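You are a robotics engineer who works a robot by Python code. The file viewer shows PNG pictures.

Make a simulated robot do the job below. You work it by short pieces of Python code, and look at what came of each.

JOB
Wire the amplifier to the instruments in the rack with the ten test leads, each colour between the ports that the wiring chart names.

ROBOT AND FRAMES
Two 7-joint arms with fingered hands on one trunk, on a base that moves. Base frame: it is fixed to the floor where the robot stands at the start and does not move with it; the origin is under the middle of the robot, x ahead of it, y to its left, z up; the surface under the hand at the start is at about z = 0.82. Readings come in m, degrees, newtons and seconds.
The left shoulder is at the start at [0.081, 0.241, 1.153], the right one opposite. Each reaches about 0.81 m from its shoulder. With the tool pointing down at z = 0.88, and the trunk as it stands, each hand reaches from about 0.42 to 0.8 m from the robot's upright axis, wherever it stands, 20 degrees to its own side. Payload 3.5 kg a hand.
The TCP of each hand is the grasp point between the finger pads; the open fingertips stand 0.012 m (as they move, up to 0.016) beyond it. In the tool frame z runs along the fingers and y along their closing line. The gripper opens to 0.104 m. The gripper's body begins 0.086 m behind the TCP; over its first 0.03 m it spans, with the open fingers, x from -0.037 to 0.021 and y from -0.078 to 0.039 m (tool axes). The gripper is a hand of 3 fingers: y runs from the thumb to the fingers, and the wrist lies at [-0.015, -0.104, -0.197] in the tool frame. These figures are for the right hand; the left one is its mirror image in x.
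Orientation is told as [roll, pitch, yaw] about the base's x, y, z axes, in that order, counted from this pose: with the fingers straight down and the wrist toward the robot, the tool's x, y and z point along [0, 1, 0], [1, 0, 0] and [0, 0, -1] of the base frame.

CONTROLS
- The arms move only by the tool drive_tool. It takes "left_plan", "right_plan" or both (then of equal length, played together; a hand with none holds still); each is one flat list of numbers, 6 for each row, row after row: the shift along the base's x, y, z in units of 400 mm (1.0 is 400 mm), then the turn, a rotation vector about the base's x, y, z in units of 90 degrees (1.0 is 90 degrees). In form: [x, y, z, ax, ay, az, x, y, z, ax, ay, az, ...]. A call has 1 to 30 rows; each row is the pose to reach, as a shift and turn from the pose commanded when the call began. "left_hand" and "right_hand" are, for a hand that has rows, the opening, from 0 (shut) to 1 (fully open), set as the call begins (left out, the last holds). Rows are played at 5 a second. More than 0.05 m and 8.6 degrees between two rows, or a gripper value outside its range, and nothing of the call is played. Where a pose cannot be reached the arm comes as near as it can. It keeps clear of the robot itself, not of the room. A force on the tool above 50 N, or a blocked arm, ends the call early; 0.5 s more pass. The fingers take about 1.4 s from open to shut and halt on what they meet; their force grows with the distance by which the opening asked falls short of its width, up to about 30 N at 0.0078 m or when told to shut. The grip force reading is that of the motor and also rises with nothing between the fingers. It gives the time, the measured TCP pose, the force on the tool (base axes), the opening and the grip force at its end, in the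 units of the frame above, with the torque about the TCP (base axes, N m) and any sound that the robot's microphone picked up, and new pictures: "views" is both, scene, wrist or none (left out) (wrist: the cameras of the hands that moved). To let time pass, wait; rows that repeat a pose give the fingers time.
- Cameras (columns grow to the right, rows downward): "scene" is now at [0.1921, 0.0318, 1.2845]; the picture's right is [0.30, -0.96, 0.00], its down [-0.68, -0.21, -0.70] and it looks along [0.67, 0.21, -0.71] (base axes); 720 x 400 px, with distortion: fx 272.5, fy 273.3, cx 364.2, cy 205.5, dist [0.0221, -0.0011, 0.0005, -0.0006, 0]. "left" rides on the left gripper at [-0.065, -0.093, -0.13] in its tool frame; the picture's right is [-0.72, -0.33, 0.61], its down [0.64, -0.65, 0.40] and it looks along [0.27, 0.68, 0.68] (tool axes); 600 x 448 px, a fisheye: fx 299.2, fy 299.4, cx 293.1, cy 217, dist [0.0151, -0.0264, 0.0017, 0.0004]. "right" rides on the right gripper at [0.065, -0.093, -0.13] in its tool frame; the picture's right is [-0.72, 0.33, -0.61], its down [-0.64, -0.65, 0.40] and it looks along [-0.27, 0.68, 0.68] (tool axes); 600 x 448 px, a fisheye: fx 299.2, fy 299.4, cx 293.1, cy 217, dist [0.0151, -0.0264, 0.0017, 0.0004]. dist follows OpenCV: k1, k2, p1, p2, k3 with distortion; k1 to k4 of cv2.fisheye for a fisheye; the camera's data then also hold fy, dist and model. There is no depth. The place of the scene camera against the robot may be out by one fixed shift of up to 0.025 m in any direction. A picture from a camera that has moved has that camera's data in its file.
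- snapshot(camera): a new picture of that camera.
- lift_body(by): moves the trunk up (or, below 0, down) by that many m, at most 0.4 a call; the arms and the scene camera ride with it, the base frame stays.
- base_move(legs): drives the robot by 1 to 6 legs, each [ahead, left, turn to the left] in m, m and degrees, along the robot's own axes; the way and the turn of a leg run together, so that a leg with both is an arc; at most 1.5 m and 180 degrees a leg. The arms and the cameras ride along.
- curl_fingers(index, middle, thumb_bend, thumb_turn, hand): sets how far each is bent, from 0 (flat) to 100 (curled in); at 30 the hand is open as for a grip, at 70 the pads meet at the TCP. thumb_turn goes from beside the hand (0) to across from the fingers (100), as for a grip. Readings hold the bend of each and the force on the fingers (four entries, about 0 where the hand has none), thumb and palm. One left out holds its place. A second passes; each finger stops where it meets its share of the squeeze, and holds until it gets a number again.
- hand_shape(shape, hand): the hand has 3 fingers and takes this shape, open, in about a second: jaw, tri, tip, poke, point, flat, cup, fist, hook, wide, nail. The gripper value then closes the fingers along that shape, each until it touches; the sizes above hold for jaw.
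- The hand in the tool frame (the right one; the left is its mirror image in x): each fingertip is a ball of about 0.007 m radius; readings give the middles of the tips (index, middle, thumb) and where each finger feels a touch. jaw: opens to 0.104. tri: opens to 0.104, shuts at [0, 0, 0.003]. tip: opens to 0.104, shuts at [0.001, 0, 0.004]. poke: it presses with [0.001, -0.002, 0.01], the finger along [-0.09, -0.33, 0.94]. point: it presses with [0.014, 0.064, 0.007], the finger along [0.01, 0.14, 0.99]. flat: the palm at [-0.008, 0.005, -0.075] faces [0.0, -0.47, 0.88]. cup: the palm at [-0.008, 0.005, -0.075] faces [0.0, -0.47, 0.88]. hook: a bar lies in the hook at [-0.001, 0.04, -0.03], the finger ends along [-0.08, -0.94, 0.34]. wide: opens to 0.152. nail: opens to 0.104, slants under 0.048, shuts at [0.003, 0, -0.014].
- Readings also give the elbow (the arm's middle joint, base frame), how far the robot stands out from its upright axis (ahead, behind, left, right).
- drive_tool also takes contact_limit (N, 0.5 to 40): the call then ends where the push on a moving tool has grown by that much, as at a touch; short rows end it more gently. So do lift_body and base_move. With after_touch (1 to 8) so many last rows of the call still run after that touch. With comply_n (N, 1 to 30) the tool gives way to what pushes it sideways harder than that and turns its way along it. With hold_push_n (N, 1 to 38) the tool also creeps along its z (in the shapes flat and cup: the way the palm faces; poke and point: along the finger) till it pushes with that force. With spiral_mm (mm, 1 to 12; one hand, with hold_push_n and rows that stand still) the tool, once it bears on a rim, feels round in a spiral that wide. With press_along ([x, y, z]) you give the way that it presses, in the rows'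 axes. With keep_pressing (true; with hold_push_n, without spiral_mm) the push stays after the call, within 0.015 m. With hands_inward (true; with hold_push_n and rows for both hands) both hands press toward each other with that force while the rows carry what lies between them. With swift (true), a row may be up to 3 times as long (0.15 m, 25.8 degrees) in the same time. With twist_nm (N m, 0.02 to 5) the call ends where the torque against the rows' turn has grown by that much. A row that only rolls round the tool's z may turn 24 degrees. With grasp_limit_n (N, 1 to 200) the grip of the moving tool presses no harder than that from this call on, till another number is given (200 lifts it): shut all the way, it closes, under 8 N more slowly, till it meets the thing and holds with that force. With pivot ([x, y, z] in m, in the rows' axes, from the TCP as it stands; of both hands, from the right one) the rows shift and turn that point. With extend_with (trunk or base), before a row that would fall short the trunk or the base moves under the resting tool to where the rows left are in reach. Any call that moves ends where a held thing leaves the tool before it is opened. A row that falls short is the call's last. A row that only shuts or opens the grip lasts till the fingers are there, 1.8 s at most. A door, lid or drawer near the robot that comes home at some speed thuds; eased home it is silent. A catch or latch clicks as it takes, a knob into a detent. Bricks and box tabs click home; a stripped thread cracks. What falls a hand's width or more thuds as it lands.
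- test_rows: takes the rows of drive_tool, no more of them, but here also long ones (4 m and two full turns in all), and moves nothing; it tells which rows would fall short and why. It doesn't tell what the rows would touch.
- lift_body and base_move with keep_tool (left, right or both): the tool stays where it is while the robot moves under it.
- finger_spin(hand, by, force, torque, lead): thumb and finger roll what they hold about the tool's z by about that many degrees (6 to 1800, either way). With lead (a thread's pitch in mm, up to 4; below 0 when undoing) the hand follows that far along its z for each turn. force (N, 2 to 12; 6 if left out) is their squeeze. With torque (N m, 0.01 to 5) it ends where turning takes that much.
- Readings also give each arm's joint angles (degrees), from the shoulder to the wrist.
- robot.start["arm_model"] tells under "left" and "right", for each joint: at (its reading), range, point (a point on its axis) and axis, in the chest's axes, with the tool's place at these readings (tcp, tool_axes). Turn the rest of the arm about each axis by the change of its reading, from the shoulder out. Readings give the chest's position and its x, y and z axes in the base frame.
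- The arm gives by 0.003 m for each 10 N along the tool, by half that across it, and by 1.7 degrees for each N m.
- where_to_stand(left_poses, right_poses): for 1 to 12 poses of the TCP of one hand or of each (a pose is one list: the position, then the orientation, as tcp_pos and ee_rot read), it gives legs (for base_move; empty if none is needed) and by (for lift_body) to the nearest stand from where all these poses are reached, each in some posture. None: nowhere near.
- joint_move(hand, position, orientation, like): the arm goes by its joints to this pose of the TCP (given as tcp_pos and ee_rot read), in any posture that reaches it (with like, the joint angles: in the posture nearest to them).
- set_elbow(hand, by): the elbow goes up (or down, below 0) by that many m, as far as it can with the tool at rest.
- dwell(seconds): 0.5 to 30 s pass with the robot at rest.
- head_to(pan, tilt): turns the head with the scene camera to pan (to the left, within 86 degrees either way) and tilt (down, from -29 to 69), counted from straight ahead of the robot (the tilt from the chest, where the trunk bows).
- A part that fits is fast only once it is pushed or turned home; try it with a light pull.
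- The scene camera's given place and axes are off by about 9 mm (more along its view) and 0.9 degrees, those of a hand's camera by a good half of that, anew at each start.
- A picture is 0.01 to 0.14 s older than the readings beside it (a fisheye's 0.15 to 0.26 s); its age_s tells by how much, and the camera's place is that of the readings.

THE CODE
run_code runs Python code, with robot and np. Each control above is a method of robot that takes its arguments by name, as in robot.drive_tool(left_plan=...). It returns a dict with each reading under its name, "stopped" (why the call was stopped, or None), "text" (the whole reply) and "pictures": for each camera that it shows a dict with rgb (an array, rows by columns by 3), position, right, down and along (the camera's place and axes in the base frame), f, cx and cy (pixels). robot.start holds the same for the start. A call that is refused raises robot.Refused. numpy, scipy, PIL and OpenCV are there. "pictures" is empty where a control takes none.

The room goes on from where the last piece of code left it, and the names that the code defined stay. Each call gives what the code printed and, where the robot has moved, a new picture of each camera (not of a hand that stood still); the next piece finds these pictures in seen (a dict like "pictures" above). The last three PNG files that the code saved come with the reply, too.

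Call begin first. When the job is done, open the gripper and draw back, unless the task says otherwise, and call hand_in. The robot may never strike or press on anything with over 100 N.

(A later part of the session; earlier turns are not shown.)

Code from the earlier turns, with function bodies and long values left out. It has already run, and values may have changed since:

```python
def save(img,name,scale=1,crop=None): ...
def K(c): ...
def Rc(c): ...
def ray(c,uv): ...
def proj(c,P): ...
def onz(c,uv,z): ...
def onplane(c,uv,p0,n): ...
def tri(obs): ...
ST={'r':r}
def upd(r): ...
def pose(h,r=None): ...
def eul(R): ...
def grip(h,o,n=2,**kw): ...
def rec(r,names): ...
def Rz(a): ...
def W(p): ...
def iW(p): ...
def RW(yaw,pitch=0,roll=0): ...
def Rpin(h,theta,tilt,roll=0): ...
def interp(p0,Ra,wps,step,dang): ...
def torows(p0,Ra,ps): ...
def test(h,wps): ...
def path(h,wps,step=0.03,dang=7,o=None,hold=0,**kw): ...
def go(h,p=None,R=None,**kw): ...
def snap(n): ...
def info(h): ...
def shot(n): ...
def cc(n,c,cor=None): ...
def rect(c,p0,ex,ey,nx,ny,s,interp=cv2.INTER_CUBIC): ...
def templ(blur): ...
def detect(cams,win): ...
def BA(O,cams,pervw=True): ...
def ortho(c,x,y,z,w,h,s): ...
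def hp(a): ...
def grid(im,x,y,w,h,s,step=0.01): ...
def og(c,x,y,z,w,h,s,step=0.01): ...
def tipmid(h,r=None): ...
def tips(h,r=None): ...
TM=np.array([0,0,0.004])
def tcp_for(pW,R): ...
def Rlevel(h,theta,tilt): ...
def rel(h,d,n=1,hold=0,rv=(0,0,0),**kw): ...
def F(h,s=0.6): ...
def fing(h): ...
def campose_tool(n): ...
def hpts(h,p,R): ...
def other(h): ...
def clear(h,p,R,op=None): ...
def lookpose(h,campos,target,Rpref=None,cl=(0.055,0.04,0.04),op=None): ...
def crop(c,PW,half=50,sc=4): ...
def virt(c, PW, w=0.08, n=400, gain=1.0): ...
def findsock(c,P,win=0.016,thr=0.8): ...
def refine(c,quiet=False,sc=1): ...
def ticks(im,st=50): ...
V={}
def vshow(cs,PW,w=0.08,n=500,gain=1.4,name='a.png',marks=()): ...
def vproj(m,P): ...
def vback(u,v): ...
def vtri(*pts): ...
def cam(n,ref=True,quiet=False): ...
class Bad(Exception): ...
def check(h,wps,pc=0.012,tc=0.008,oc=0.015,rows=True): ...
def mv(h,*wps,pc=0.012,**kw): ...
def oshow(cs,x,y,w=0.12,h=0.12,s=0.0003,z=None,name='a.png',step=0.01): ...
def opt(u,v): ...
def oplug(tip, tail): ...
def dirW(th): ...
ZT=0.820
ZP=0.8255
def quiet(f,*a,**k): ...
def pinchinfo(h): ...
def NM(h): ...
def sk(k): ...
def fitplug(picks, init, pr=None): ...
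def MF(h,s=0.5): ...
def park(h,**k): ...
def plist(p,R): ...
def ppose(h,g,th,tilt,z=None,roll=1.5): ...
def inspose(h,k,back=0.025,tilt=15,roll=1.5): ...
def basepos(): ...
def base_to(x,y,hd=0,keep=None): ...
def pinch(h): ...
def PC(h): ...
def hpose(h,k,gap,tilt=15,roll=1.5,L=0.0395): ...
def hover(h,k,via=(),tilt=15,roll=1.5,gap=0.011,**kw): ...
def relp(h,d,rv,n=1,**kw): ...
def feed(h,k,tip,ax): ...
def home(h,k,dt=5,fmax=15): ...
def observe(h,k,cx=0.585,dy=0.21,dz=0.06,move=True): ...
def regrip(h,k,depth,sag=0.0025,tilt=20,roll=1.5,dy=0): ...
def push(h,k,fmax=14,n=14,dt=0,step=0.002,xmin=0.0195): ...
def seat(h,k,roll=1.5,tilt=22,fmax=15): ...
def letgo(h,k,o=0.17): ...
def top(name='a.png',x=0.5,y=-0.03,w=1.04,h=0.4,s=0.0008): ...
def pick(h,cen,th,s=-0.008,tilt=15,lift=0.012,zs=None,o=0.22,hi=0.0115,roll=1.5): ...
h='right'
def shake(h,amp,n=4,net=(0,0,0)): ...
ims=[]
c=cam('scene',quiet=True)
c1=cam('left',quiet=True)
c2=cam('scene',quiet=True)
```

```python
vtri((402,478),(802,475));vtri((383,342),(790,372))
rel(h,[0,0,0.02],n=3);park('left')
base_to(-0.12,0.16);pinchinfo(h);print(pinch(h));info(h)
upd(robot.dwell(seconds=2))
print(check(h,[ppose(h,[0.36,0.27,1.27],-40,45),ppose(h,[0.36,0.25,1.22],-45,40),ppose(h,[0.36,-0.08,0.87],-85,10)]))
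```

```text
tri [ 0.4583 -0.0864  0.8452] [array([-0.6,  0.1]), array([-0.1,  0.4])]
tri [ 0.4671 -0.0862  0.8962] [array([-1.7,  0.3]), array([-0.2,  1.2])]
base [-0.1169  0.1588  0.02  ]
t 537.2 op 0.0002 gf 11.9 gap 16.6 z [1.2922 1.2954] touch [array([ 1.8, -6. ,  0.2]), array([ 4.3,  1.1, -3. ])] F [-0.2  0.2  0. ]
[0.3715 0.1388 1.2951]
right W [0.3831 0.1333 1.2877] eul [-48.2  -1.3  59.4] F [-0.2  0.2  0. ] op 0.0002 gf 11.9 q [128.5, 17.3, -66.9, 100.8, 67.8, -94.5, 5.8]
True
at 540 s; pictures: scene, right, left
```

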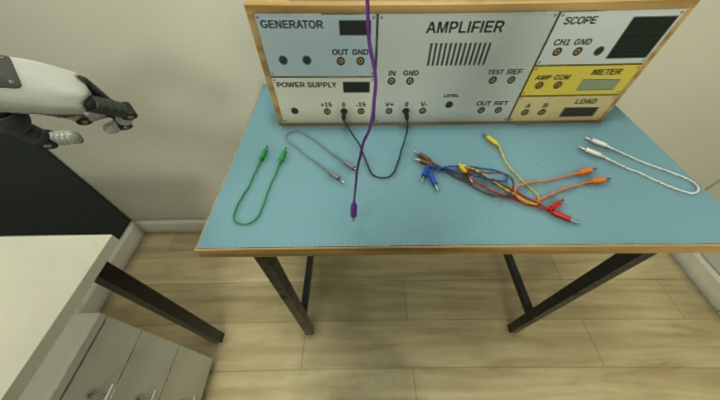

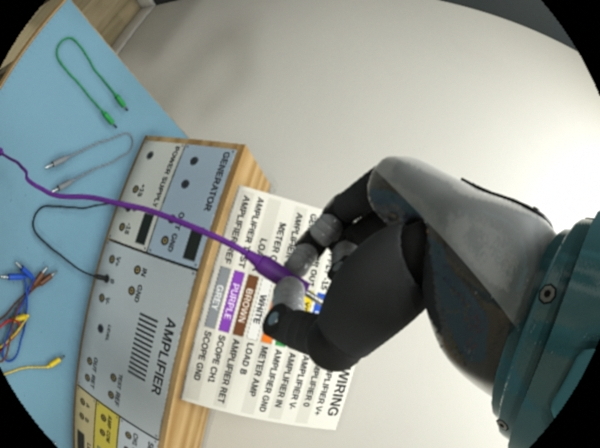

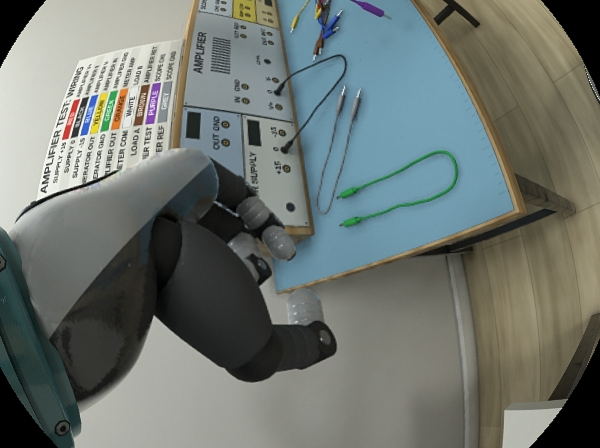

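```python
mv(h,ppose(h,[0.41,0.26,1.28],-45,45),step=0.012,dang=3);upd(robot.dwell(seconds=2))
mv(h,ppose(h,[0.405,0.25,1.25],-45,45),ppose(h,[0.395,0.19,1.205],-50,42),ppose(h,[0.38,0.09,1.11],-60,35),ppose(h,[0.37,0.0,1.0],-70,25),step=0.01,dang=3);pinchinfo(h)
c=top()
```

```text
t 555.3 op 0.0003 gf 12.3 gap 16.6 z [0.9964 0.9997] touch [array([-2.8, -5.8, -1.3]), array([ 4. , -0.9, -3.2])] F [-0.8  0.4  0.7]
at 556 s; pictures: scene, right, a.png
```

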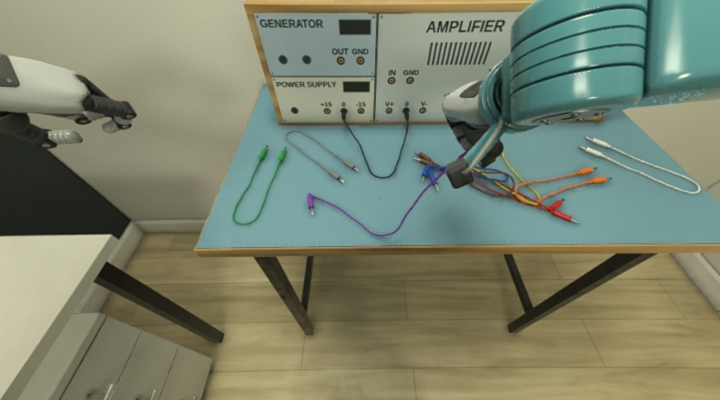

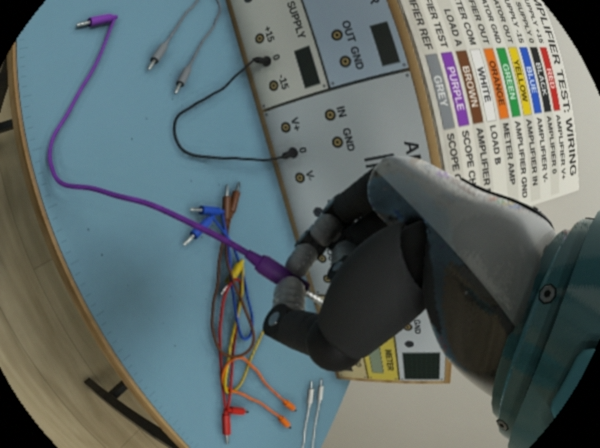

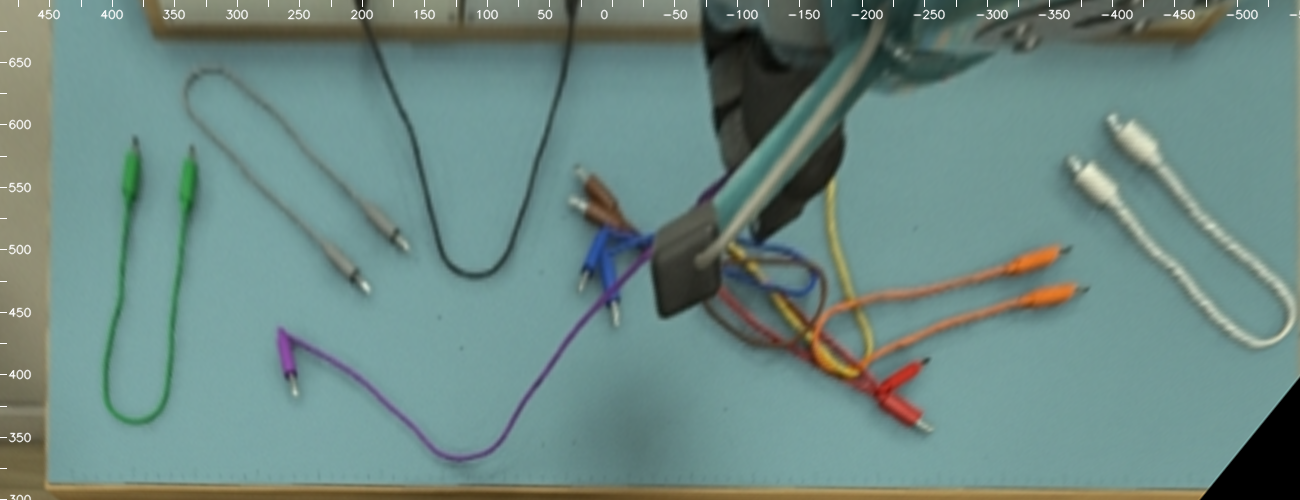

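```python
def place(h,g,th,tilt=8,o=0.2,via=()):
    mv(h,*via,ppose(h,g,th,tilt,ZT+0.024),step=0.01,dang=3)
    quiet(go,h,*ppose(h,g,th,tilt,ZT+0.006),step=0.002,contact_limit=2);pinchinfo(h)
    grip(h,o,n=4);rel(h,[0,0,0.04],n=3)
place(h,[0.36,-0.075],-88,via=[ppose(h,[0.365,-0.06,0.9],-80,15)])
mv(h,ppose(h,[0.42,-0.16,0.95],-70,15))
base_to(-0.02,-0.05)
mv(h,ppose(h,[0.49,-0.19,0.93],-75,10));c1=cam(h)
mv('left',ppose('left',[0.5,0.05,0.93],80,10));c2=cam('left')
save(np.vstack([og(c,0.48,-0.11,0.824,0.36,0.2,0.00033,0.02) for c in (c1,c2)]),'a.png')
```

```text
t 561.9 op 0.0004 gf 11.9 gap 16.6 z [0.8329 0.8359] touch [array([-3.8, -4.5, -2.8]), array([ 4.3, -2.1, -3.5])] F [-0.6 -0.2  0.5]
base [-0.0195 -0.0489  0.12  ]
refine 4 [-0.1  0.   0.3] rms 0.05
left left hand would fall short: row 7 (row 7: joint 1, 2 at its end (1 is at the shoulder); short by 0.02 m and 4.0 degrees; another posture of the arm reaches the last pose; with extend_with the robot looks for a place from which the rows are in reach)
left fingertips at the last pose, as now bent (base frame): [[0.471, 0.224, 0.929], [0.447, 0.225, 0.963], [0.434, 0.218, 0.93]]
Traceback (most recent call last):
  File "code61", line 10, in <module>
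    mv('left',ppose('left',[0.5,0.05,0.93],80,10));c2=cam('left')
    ~~^^^^^^^^^^^^^^^^^^^^^^^^^^^^^^^^^^^^^^^^^^^^
  File "code21", line 17, in mv
    if not check(h,wps,pc): raise Bad('not moved')
                            ^^^^^^^^^^^^^^^^^^^^^^
Bad: not moved
at 571 s; pictures: scene, right, left
```

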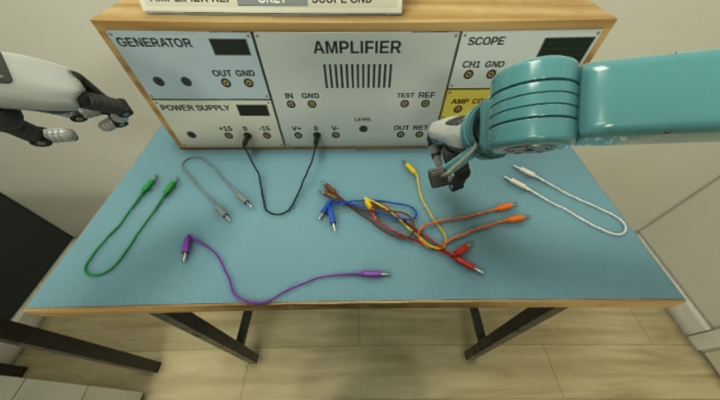

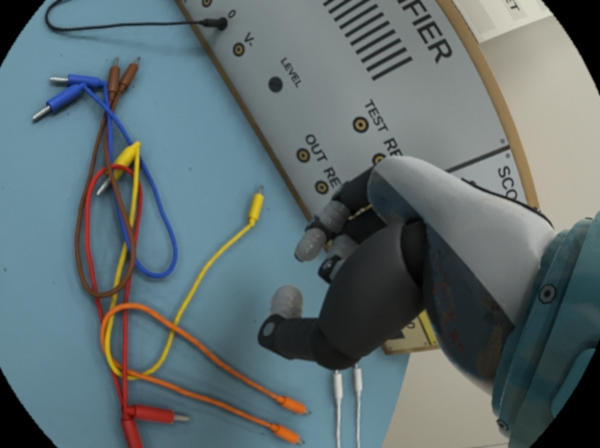

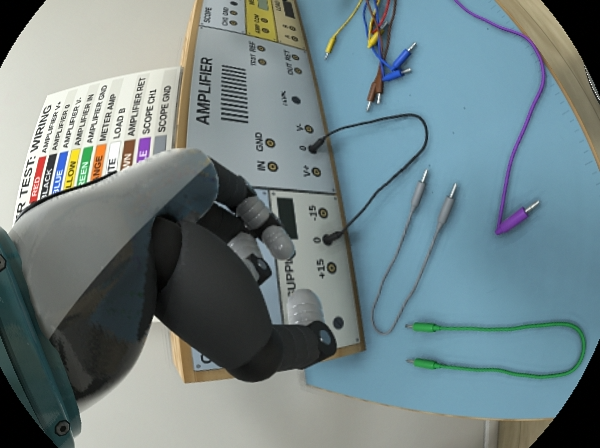

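```python
def reset(h):
    p,R=pose(h)
    if ST['r'][h+'_joint angles'][2]<-65: return
    upd(robot.joint_move(hand=h,position=[float(x) for x in p],orientation=[float(x) for x in eul(R)],like=[95,75,-85,125,70,-55,0]));info(h)
info('left');reset('left')
mv(h,ppose(h,[0.47,-0.26,0.97],-75,10))
mv('left',ppose('left',[0.5,0.03,0.92],80,10));c2=cam('left')
save(np.vstack([og(c,0.47,-0.11,0.824,0.36,0.2,0.00033,0.02) for c in (c1,c2)]),'a.png')
```

```text
left W [0.4592 0.2789 1.0295] eul [ 29.6  -0.3 -60.2] F [0.4 0.  0.4] op 0.0222 gf 0.1 q [0.7, 103.2, 15.0, 127.1, 90.1, -41.6, -24.5]
left W [0.4607 0.2776 1.0303] eul [ 29.3  -0.3 -60.2] F [ 1.1  0.3 -0.5] op 0.0222 gf 0.0 q [79.6, 84.8, -57.8, 126.7, 83.4, -56.3, -25.6]
refine 3 [0.4 0.4 0.2] rms 0.02
at 578 s; pictures: scene, right, left, a.png
```

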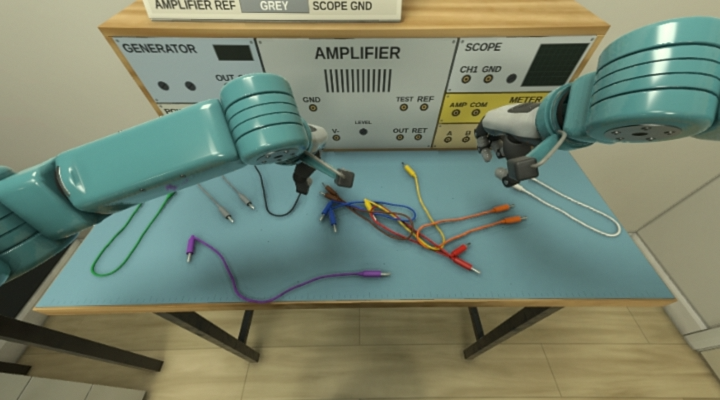

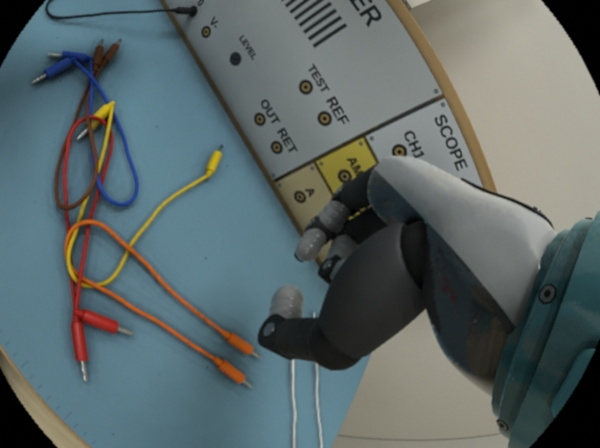

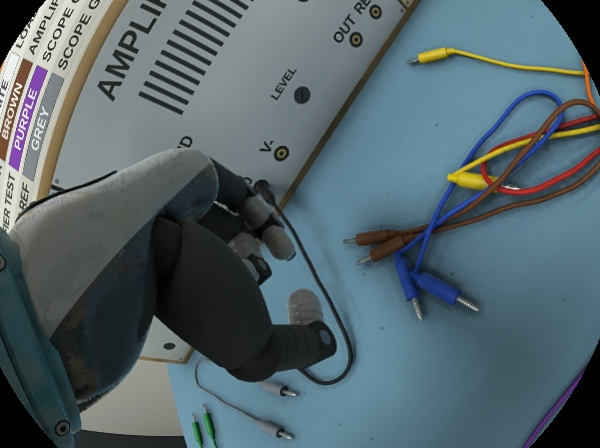

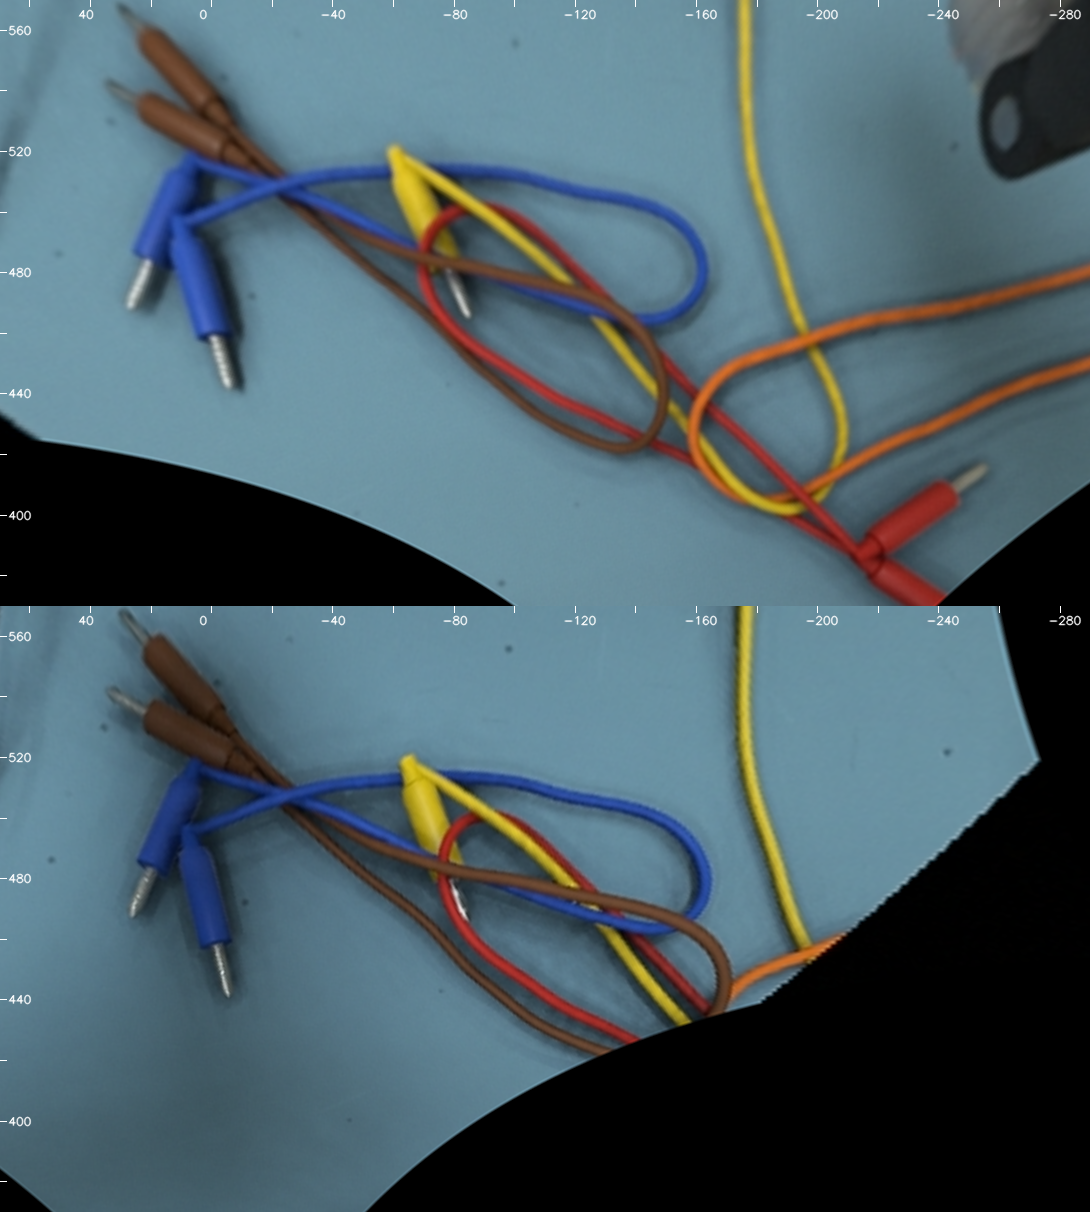

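```python
park('left')
base_to(-0.03,-0.16)
mv(h,ppose(h,[0.47,-0.35,0.9],-72,10));c1=cam(h)
oshow([c1],0.45,-0.29,0.24,0.2,0.0004,step=0.02)
```

```text
base [-0.0295 -0.1586 -0.08  ]
refine 9 [0.  0.5 0.2] rms 0.03
at 584 s; pictures: scene, right, left, a.png
```

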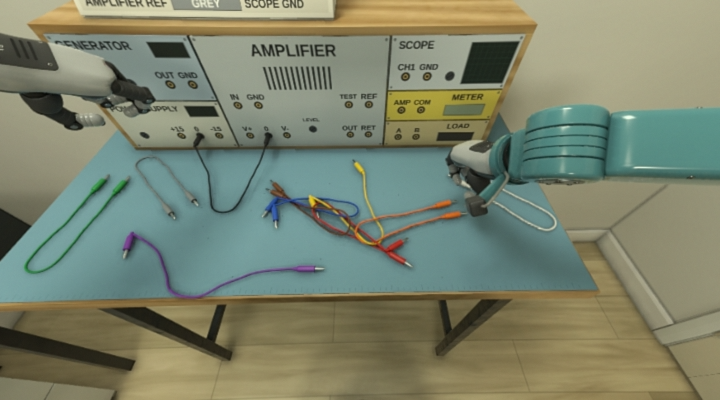

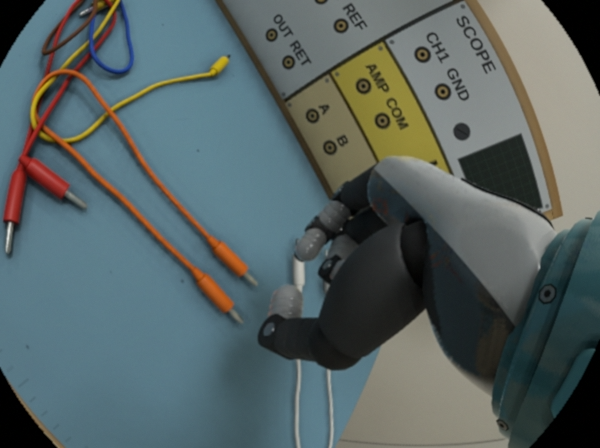

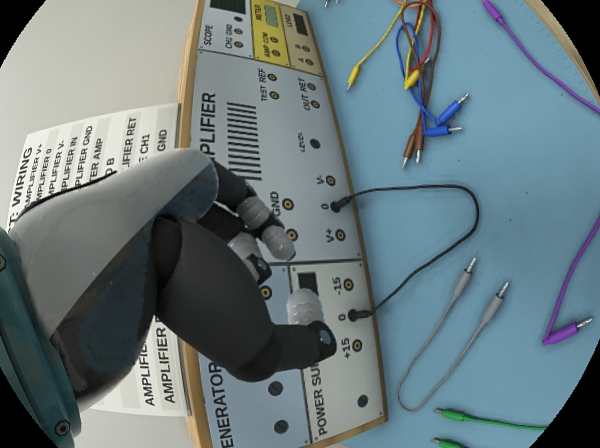

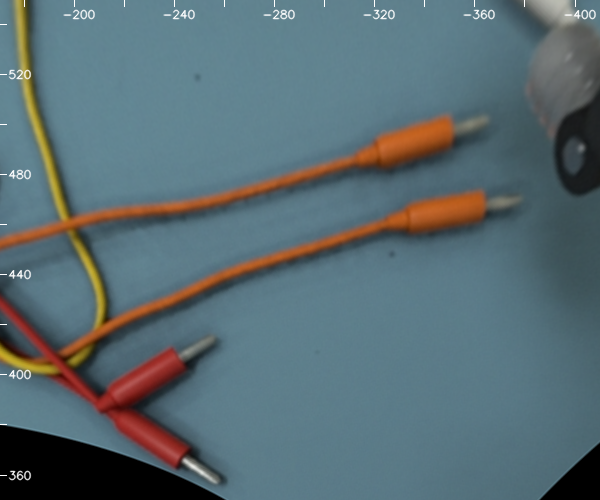

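```python
def tpose(h,g,th,tilt,z):
    R=Rpin(h,th,tilt);return W([g[0],g[1],z])-R@TM,R
def nudge(h,pts,th,tilt=5,back=True,zt=0.0105):
    # closed tip pinch; its narrow side lies along direction th
    if ST['r'][h+'_shape']!='tip':
        if pinch(h)[2]<0.87: rel(h,[0,0,0.03],n=2)
        upd(robot.hand_shape(shape='tip',hand=h))
    grip(h,0,n=6,grasp_limit_n=3)
    mv(h,tpose(h,pts[0],th,tilt,ZT+0.06),tpose(h,pts[0],th,tilt,ZT+0.028));upd(robot.dwell(seconds=0.5))
    r=quiet(go,h,*tpose(h,pts[0],th,tilt,ZT+zt),step=0.003,contact_limit=3);print('tips z',tips(h)[[0,2],2],bool(r['stopped']))
    if tips(h)[[0,2],2].mean()>ZT+zt+0.004: rel(h,[0,0,0.03],n=2);raise Bad('touched high')
    path(h,[tpose(h,q,th,tilt,ZT+zt) for q in pts[1:]],step=0.005,contact_limit=6)
    rel(h,[0,0,0.05],n=3)
    if back: upd(robot.hand_shape(shape='nail',hand=h));grip(h,0.22,grasp_limit_n=30)
nudge(h,[(0.479,-0.3415),(0.503,-0.336)],10)
mv(h,ppose(h,[0.47,-0.35,0.9],-78,10));c1=cam(h);oshow([c1],0.48,-0.33)
```

```text
tips z [0.8317 0.8332] False
refine 8 [-0.2  0.4 -1. ] rms 0.04
at 607 s; pictures: scene, right, a.png
```

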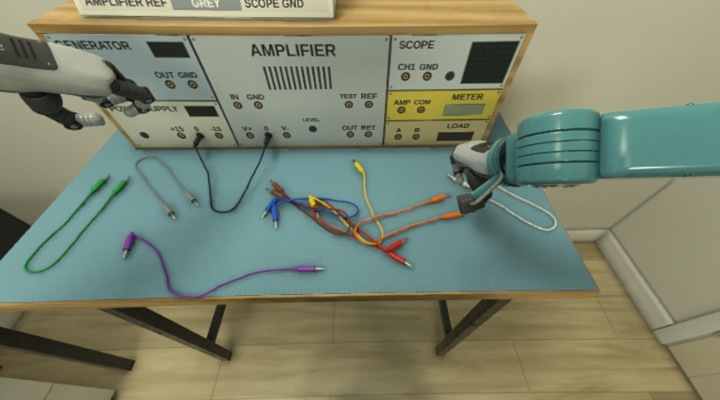

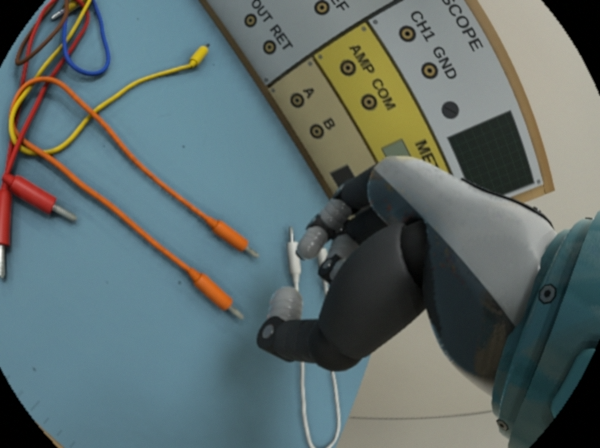

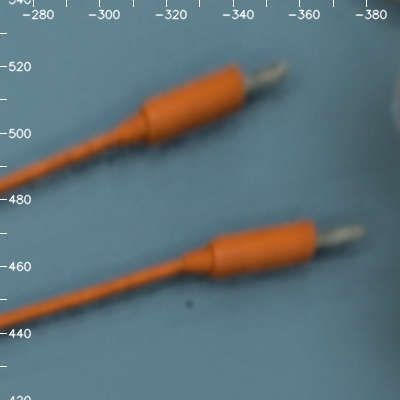

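```python
cen,th=oplug((288,67),(115,135))
nudge(h,[(0.484,-0.342),(0.452,-0.347)],10)
pick(h,cen,th,s=-0.004,tilt=8)
mv(h,ppose(h,[0.49,-0.29,0.91],-65,15),ppose(h,[0.45,-0.2,0.98],-55,25),ppose(h,[0.40,-0.11,0.98],-55,25),step=0.012,dang=4);pinchinfo(h)
p,Rl=lookpose('left',[0.46,0.2,1.05],[0.43,-0.2,0.87],cl=(0.06,0.05,0.09));mv('left',(p,Rl))
c=cam('left',quiet=True);save(virt(c,[0.43,-0.2,0.87],0.35,600)[0],'a.png')
```

```text
plug [ 0.5083 -0.3273  0.8255] -68.5 len 0.0558
tips z [0.8294 0.8303] False
t 633.5 op 0.0064 gf 6.4 gap 21.7 z [0.8259 0.8276] touch [array([-2.7, -1.4, -3.4]), array([ 3.9,  1.7, -2.6])] F [ 1.5 -0.1  3.4]
t 636.8 op 0.0047 gf 11.6 gap 18.3 z [0.8381 0.8403] touch [array([-2.5, -2.7, -0.5]), array([ 4.7,  2.5, -1.5])] F [-0.3 -1.1 -0.6]
t 642.5 op 0.0048 gf 11.9 gap 19.2 z [0.9781 0.9795] touch [array([-2.6, -4. , -1.4]), array([ 5.5,  3. , -1.4])] F [-0.1  0.5  0.1]
look left tcp [0.5412 0.0953 0.9497] [  7. -12. -88.] clear [0.0842 0.1093 0.1365] (360, 90)
at 645 s; pictures: scene, right, left, a.png
```

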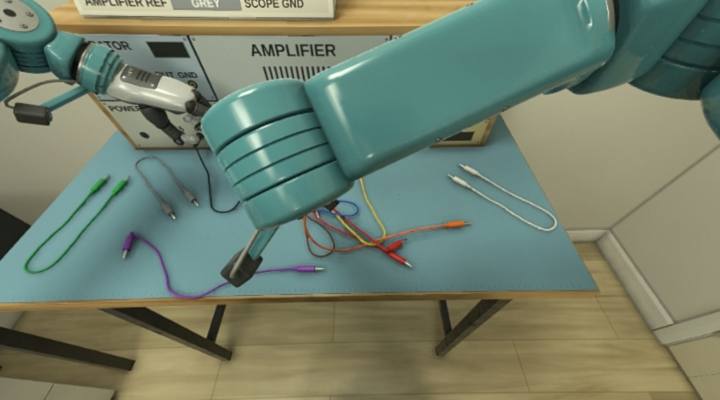

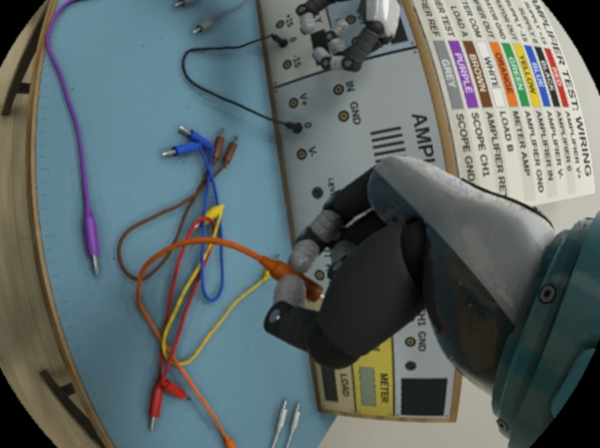

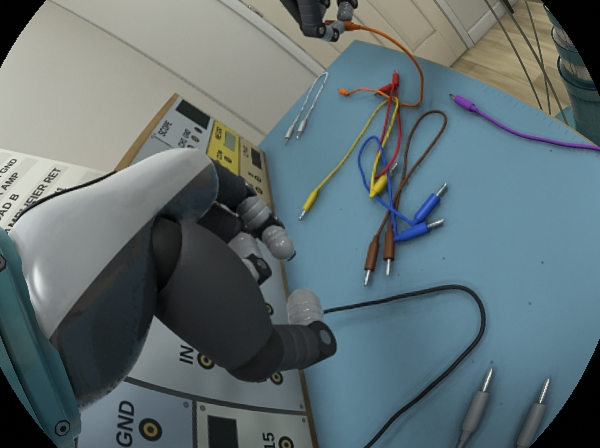

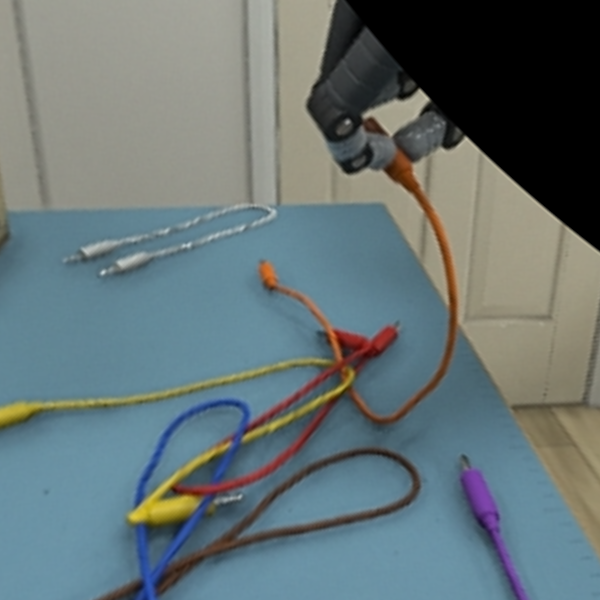

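```python
ims=[]
for q in ([0.41,-0.08,1.1],[0.42,-0.06,1.18],[0.43,-0.06,1.24]):
    mv(h,ppose(h,q,-40,42),step=0.008,dang=3);c=cam('left',quiet=True);ims.append(virt(c,[0.43,-0.18,0.87],0.28,500)[0])
pinchinfo(h);save(np.hstack(ims),'a.png')
```

```text
t 659.5 op 0.0023 gf 5.4 gap 18.1 z [1.2404 1.2413] touch [array([-2.3, -3.9, -1.5]), array([ 7.1,  1.4, -4.2])] F [ 0.3 -0.3  0.1]
at 660 s; pictures: scene, right, a.png
```

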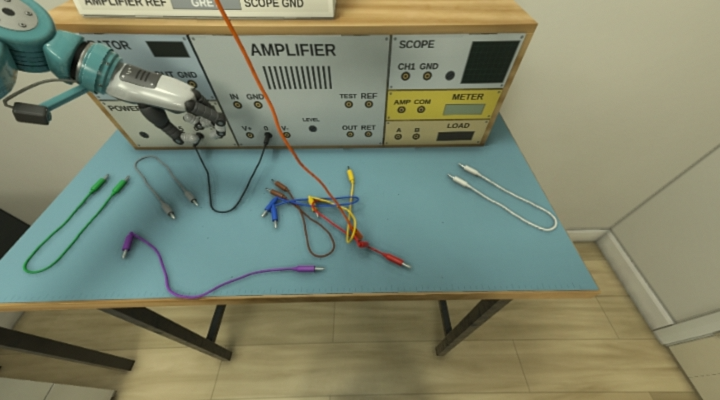

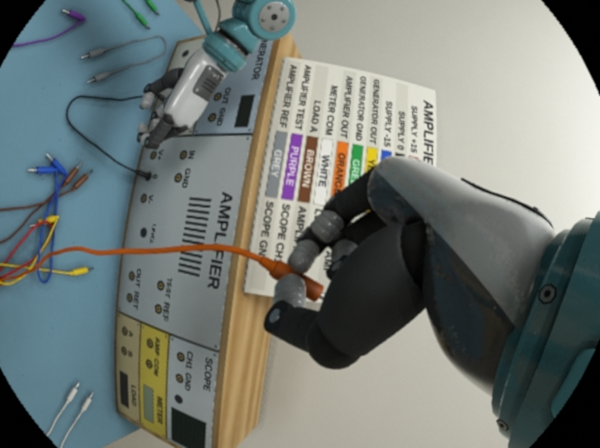

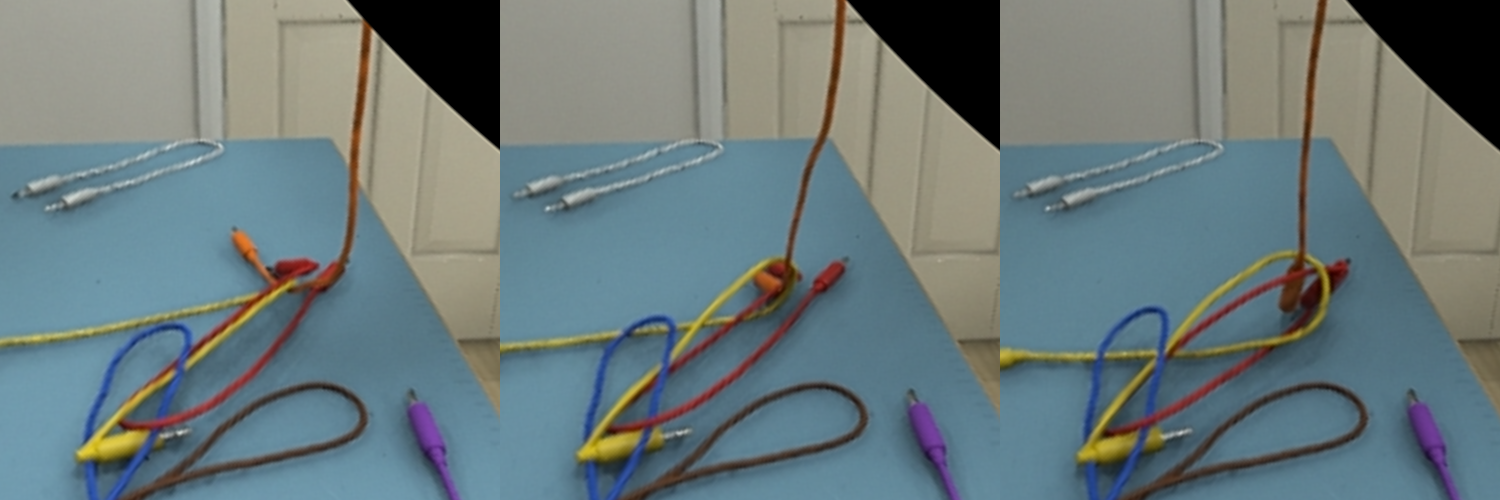

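```python
ims=[]
for q in ([0.42,-0.2,1.27],[0.42,-0.27,1.30]):
    mv(h,ppose(h,q,-35,45),step=0.01,dang=3);c=cam('left',quiet=True);ims.append(virt(c,[0.43,-0.2,0.87],0.28,500)[0]);pinchinfo(h)
save(np.hstack(ims),'a.png')
```

```text
t 667.5 op 0.0023 gf 5.7 gap 18.1 z [1.2671 1.2682] touch [array([-1.4, -3.9, -0.6]), array([ 7.3,  1.5, -4.2])] F [ 0.2  0.8 -0.3]
t 670.6 op 0.0023 gf 5.5 gap 18.1 z [1.3005 1.3015] touch [array([-1.4, -3.6, -0.4]), array([ 6.5,  2.6, -4.7])] F [-0.5  0.5 -0.9]
at 671 s; pictures: scene, right, a.png
```

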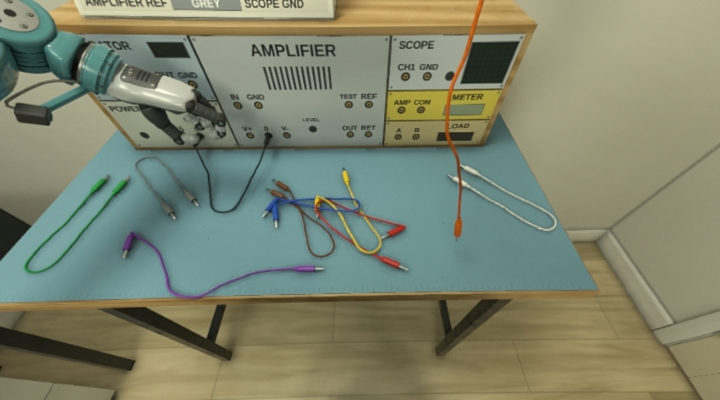

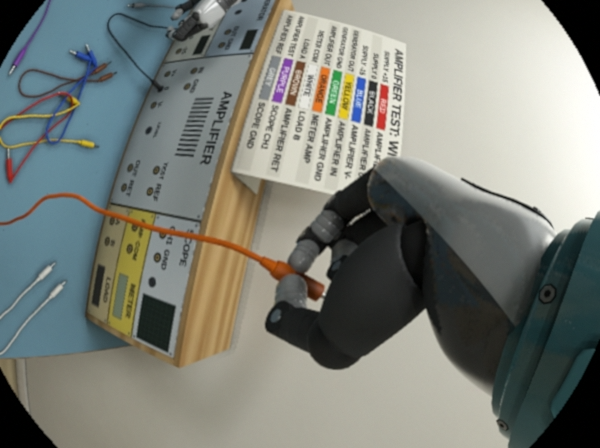

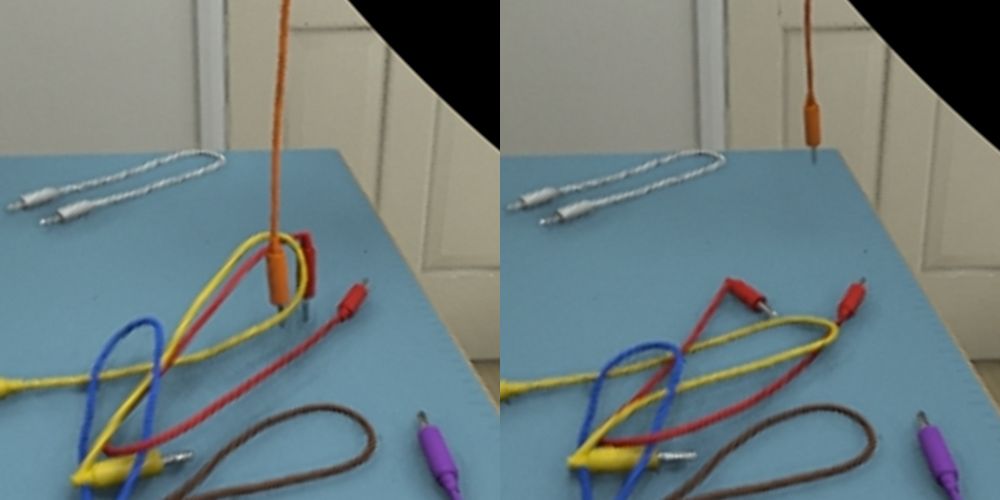

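```python
cs=cam('scene',quiet=True);V[0]=virt(c,[0.43,-0.2,0.87],0.28,500)[1];V['n']=500
T,e=tri([vback(314,165),(cs,(456.5,241))]);T=iW(T);off=T-pinch(h);print(T,off,e)
def lay(h,pts,off,thf,th0=-35,tilt0=45,tiltf=10):
    # pts: floor polyline from the free tip to the held plug's place
    pts=[np.array(q,float) for q in pts];L=-off[2];seg=np.r_[0,np.cumsum([np.linalg.norm(b-a) for a,b in zip(pts,pts[1:])])]
    wps=[]
    for f in np.linspace(0,0.9,10):
        s=f*seg[-1];q=np.array([np.interp(s,seg,[p[i] for p in pts]) for i in(0,1)])-off[:2]*(1-f)
        wps.append(ppose(h,[q[0],q[1],ZT+0.004+L*(1-f**1.25)+0.01*f],th0+(thf-th0)*f,tilt0+(tiltf-tilt0)*f))
    q=pts[0]-off[:2]
    mv(h,ppose(h,[q[0],q[1],ZT+L+0.03],th0,tilt0),step=0.012,dang=3);upd(robot.dwell(seconds=2))
    mv(h,*wps,step=0.01,dang=3);pinchinfo(h)
    place(h,pts[-1],thf,tiltf)
lay(h,[(0.39,-0.49),(0.385,-0.36),(0.41,-0.30),(0.57,-0.30)],off,-20)
park('right');c=top()
```

```text
[ 0.375  -0.3212  0.8783] [-0.0453 -0.0515 -0.4232] [array([ 0.3, -0. ]), array([ 0.1, -0.4])]
t 692.8 op 0.0018 gf 5.5 gap 16.7 z [0.885  0.8866] touch [array([-0.6, -3.4, -2.1]), array([ 2.5,  2.7, -7.4])] F [-0.1  0.1 -0.8]
t 696.5 op 0.0025 gf 7.1 gap 18.1 z [0.8307 0.8328] touch [array([-0.1, -3.6, -1.2]), array([ 1.6,  4.9, -6.5])] F [ 0.2 -0.3  0.8]
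at 702 s; pictures: scene, right, a.png
```

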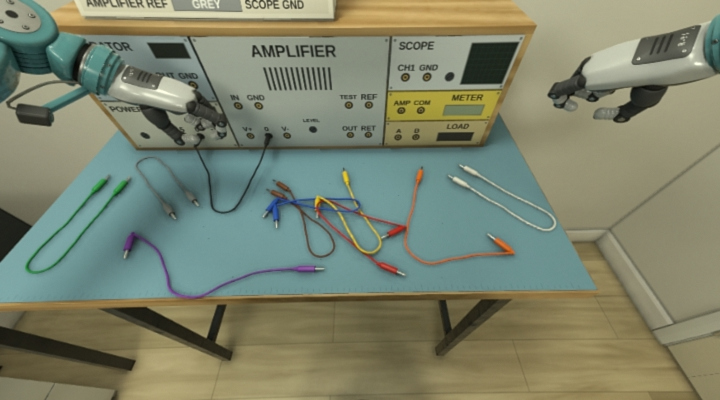

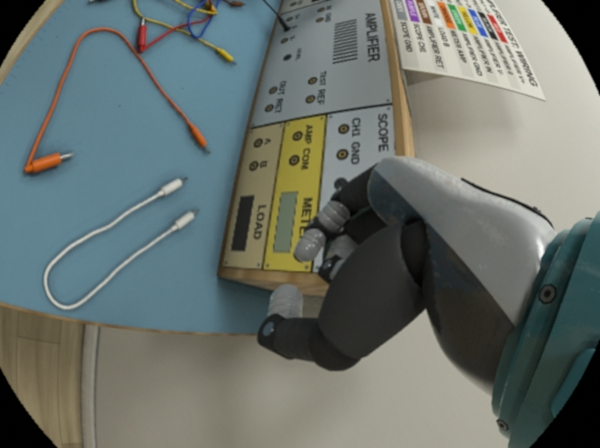

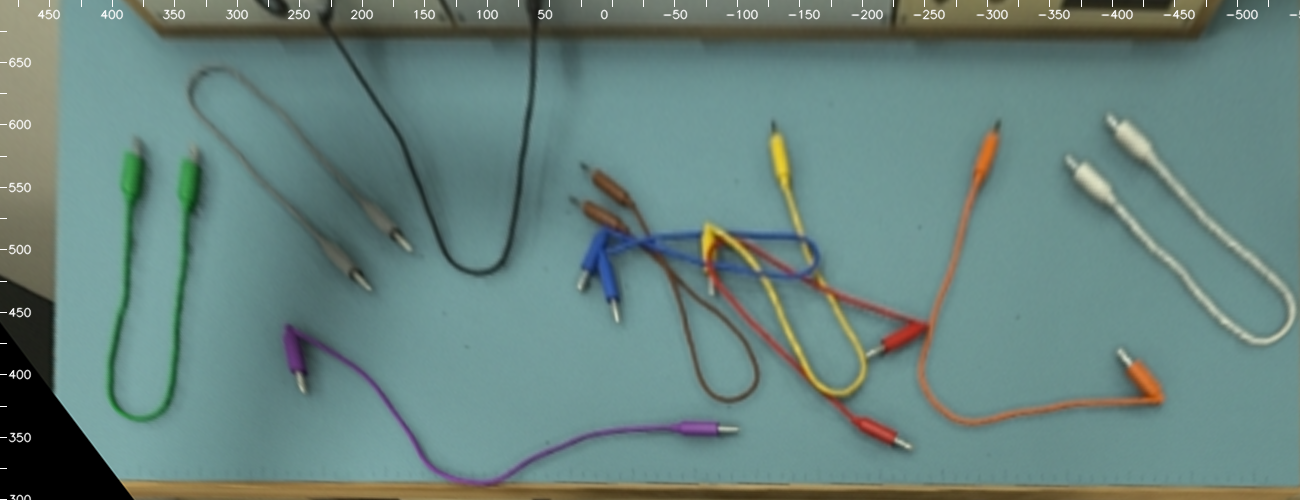

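```python
park('left');base_to(-0.03,-0.05)
mv(h,ppose(h,[0.5,-0.2,0.93],-80,5));c1=cam(h)
mv(h,ppose(h,[0.53,-0.12,0.9],-80,5));c2=cam(h)
save(np.vstack([og(c,0.46,-0.11,0.824,0.36,0.2,0.00035,0.02) for c in (c1,c2)]),'a.png')
```

```text
base [-0.0316 -0.0549  0.22  ]
refine 5 [-0.2 -0.5 -0.1] rms 0.06
refine 2 [-0.3 -0.3 -0.3] rms 0.01
at 710 s; pictures: scene, right, left, a.png
```

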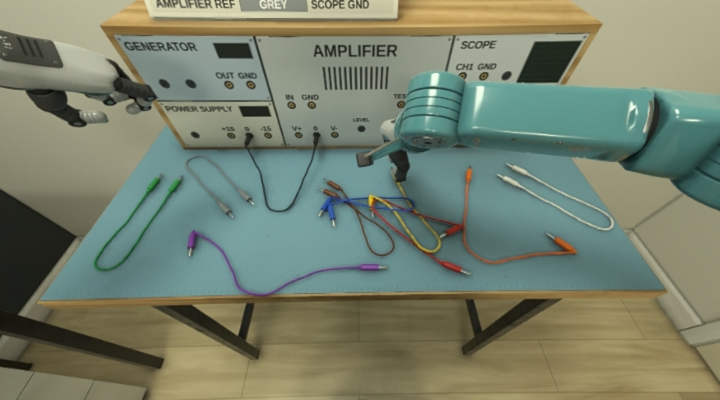

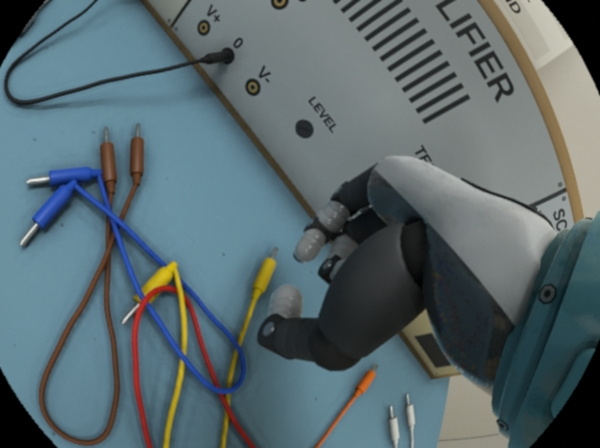

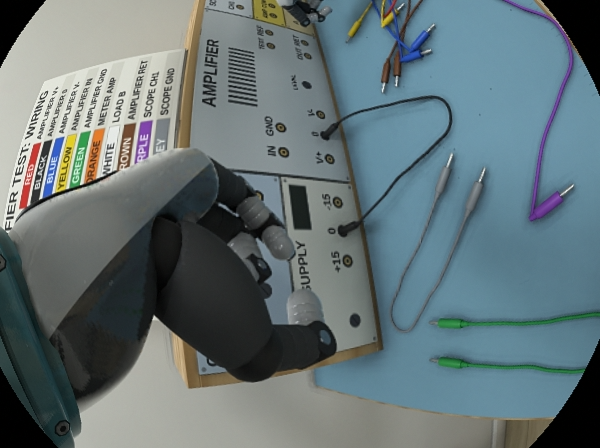

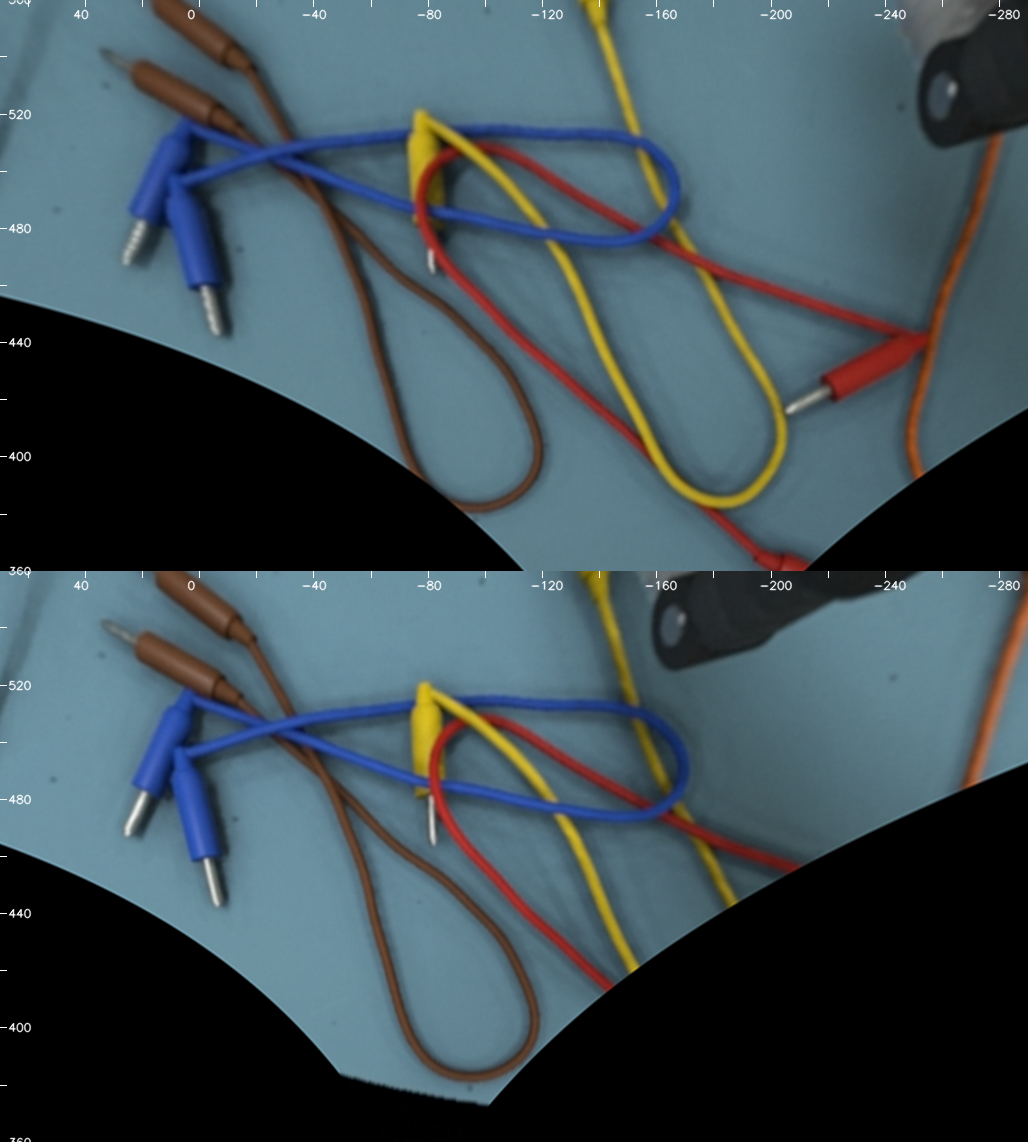

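```python
h='right'
base_to(0.0,0.06)
pick(h,np.array([0.473,0.0017,ZP]),15,s=-0.008,tilt=0,o=0.19,hi=0.013)
```

```text
base [-0.0021  0.0622  0.02  ]
t 721.2 op 0.006 gf 6.3 gap 19.8 z [0.8251 0.8257] touch [array([-0.2, -1.1, -1.8]), array([-0.7,  5.5,  0.4])] F [0.3 0.8 3.3]
t 724.5 op 0.0042 gf 11.5 gap 20.6 z [0.8365 0.8381] touch [array([ 2.8, -4.6, -1. ]), array([-3.4,  4.5, -2. ])] F [-0.4 -0.4 -0.9]
at 725 s; pictures: scene, right, left
```

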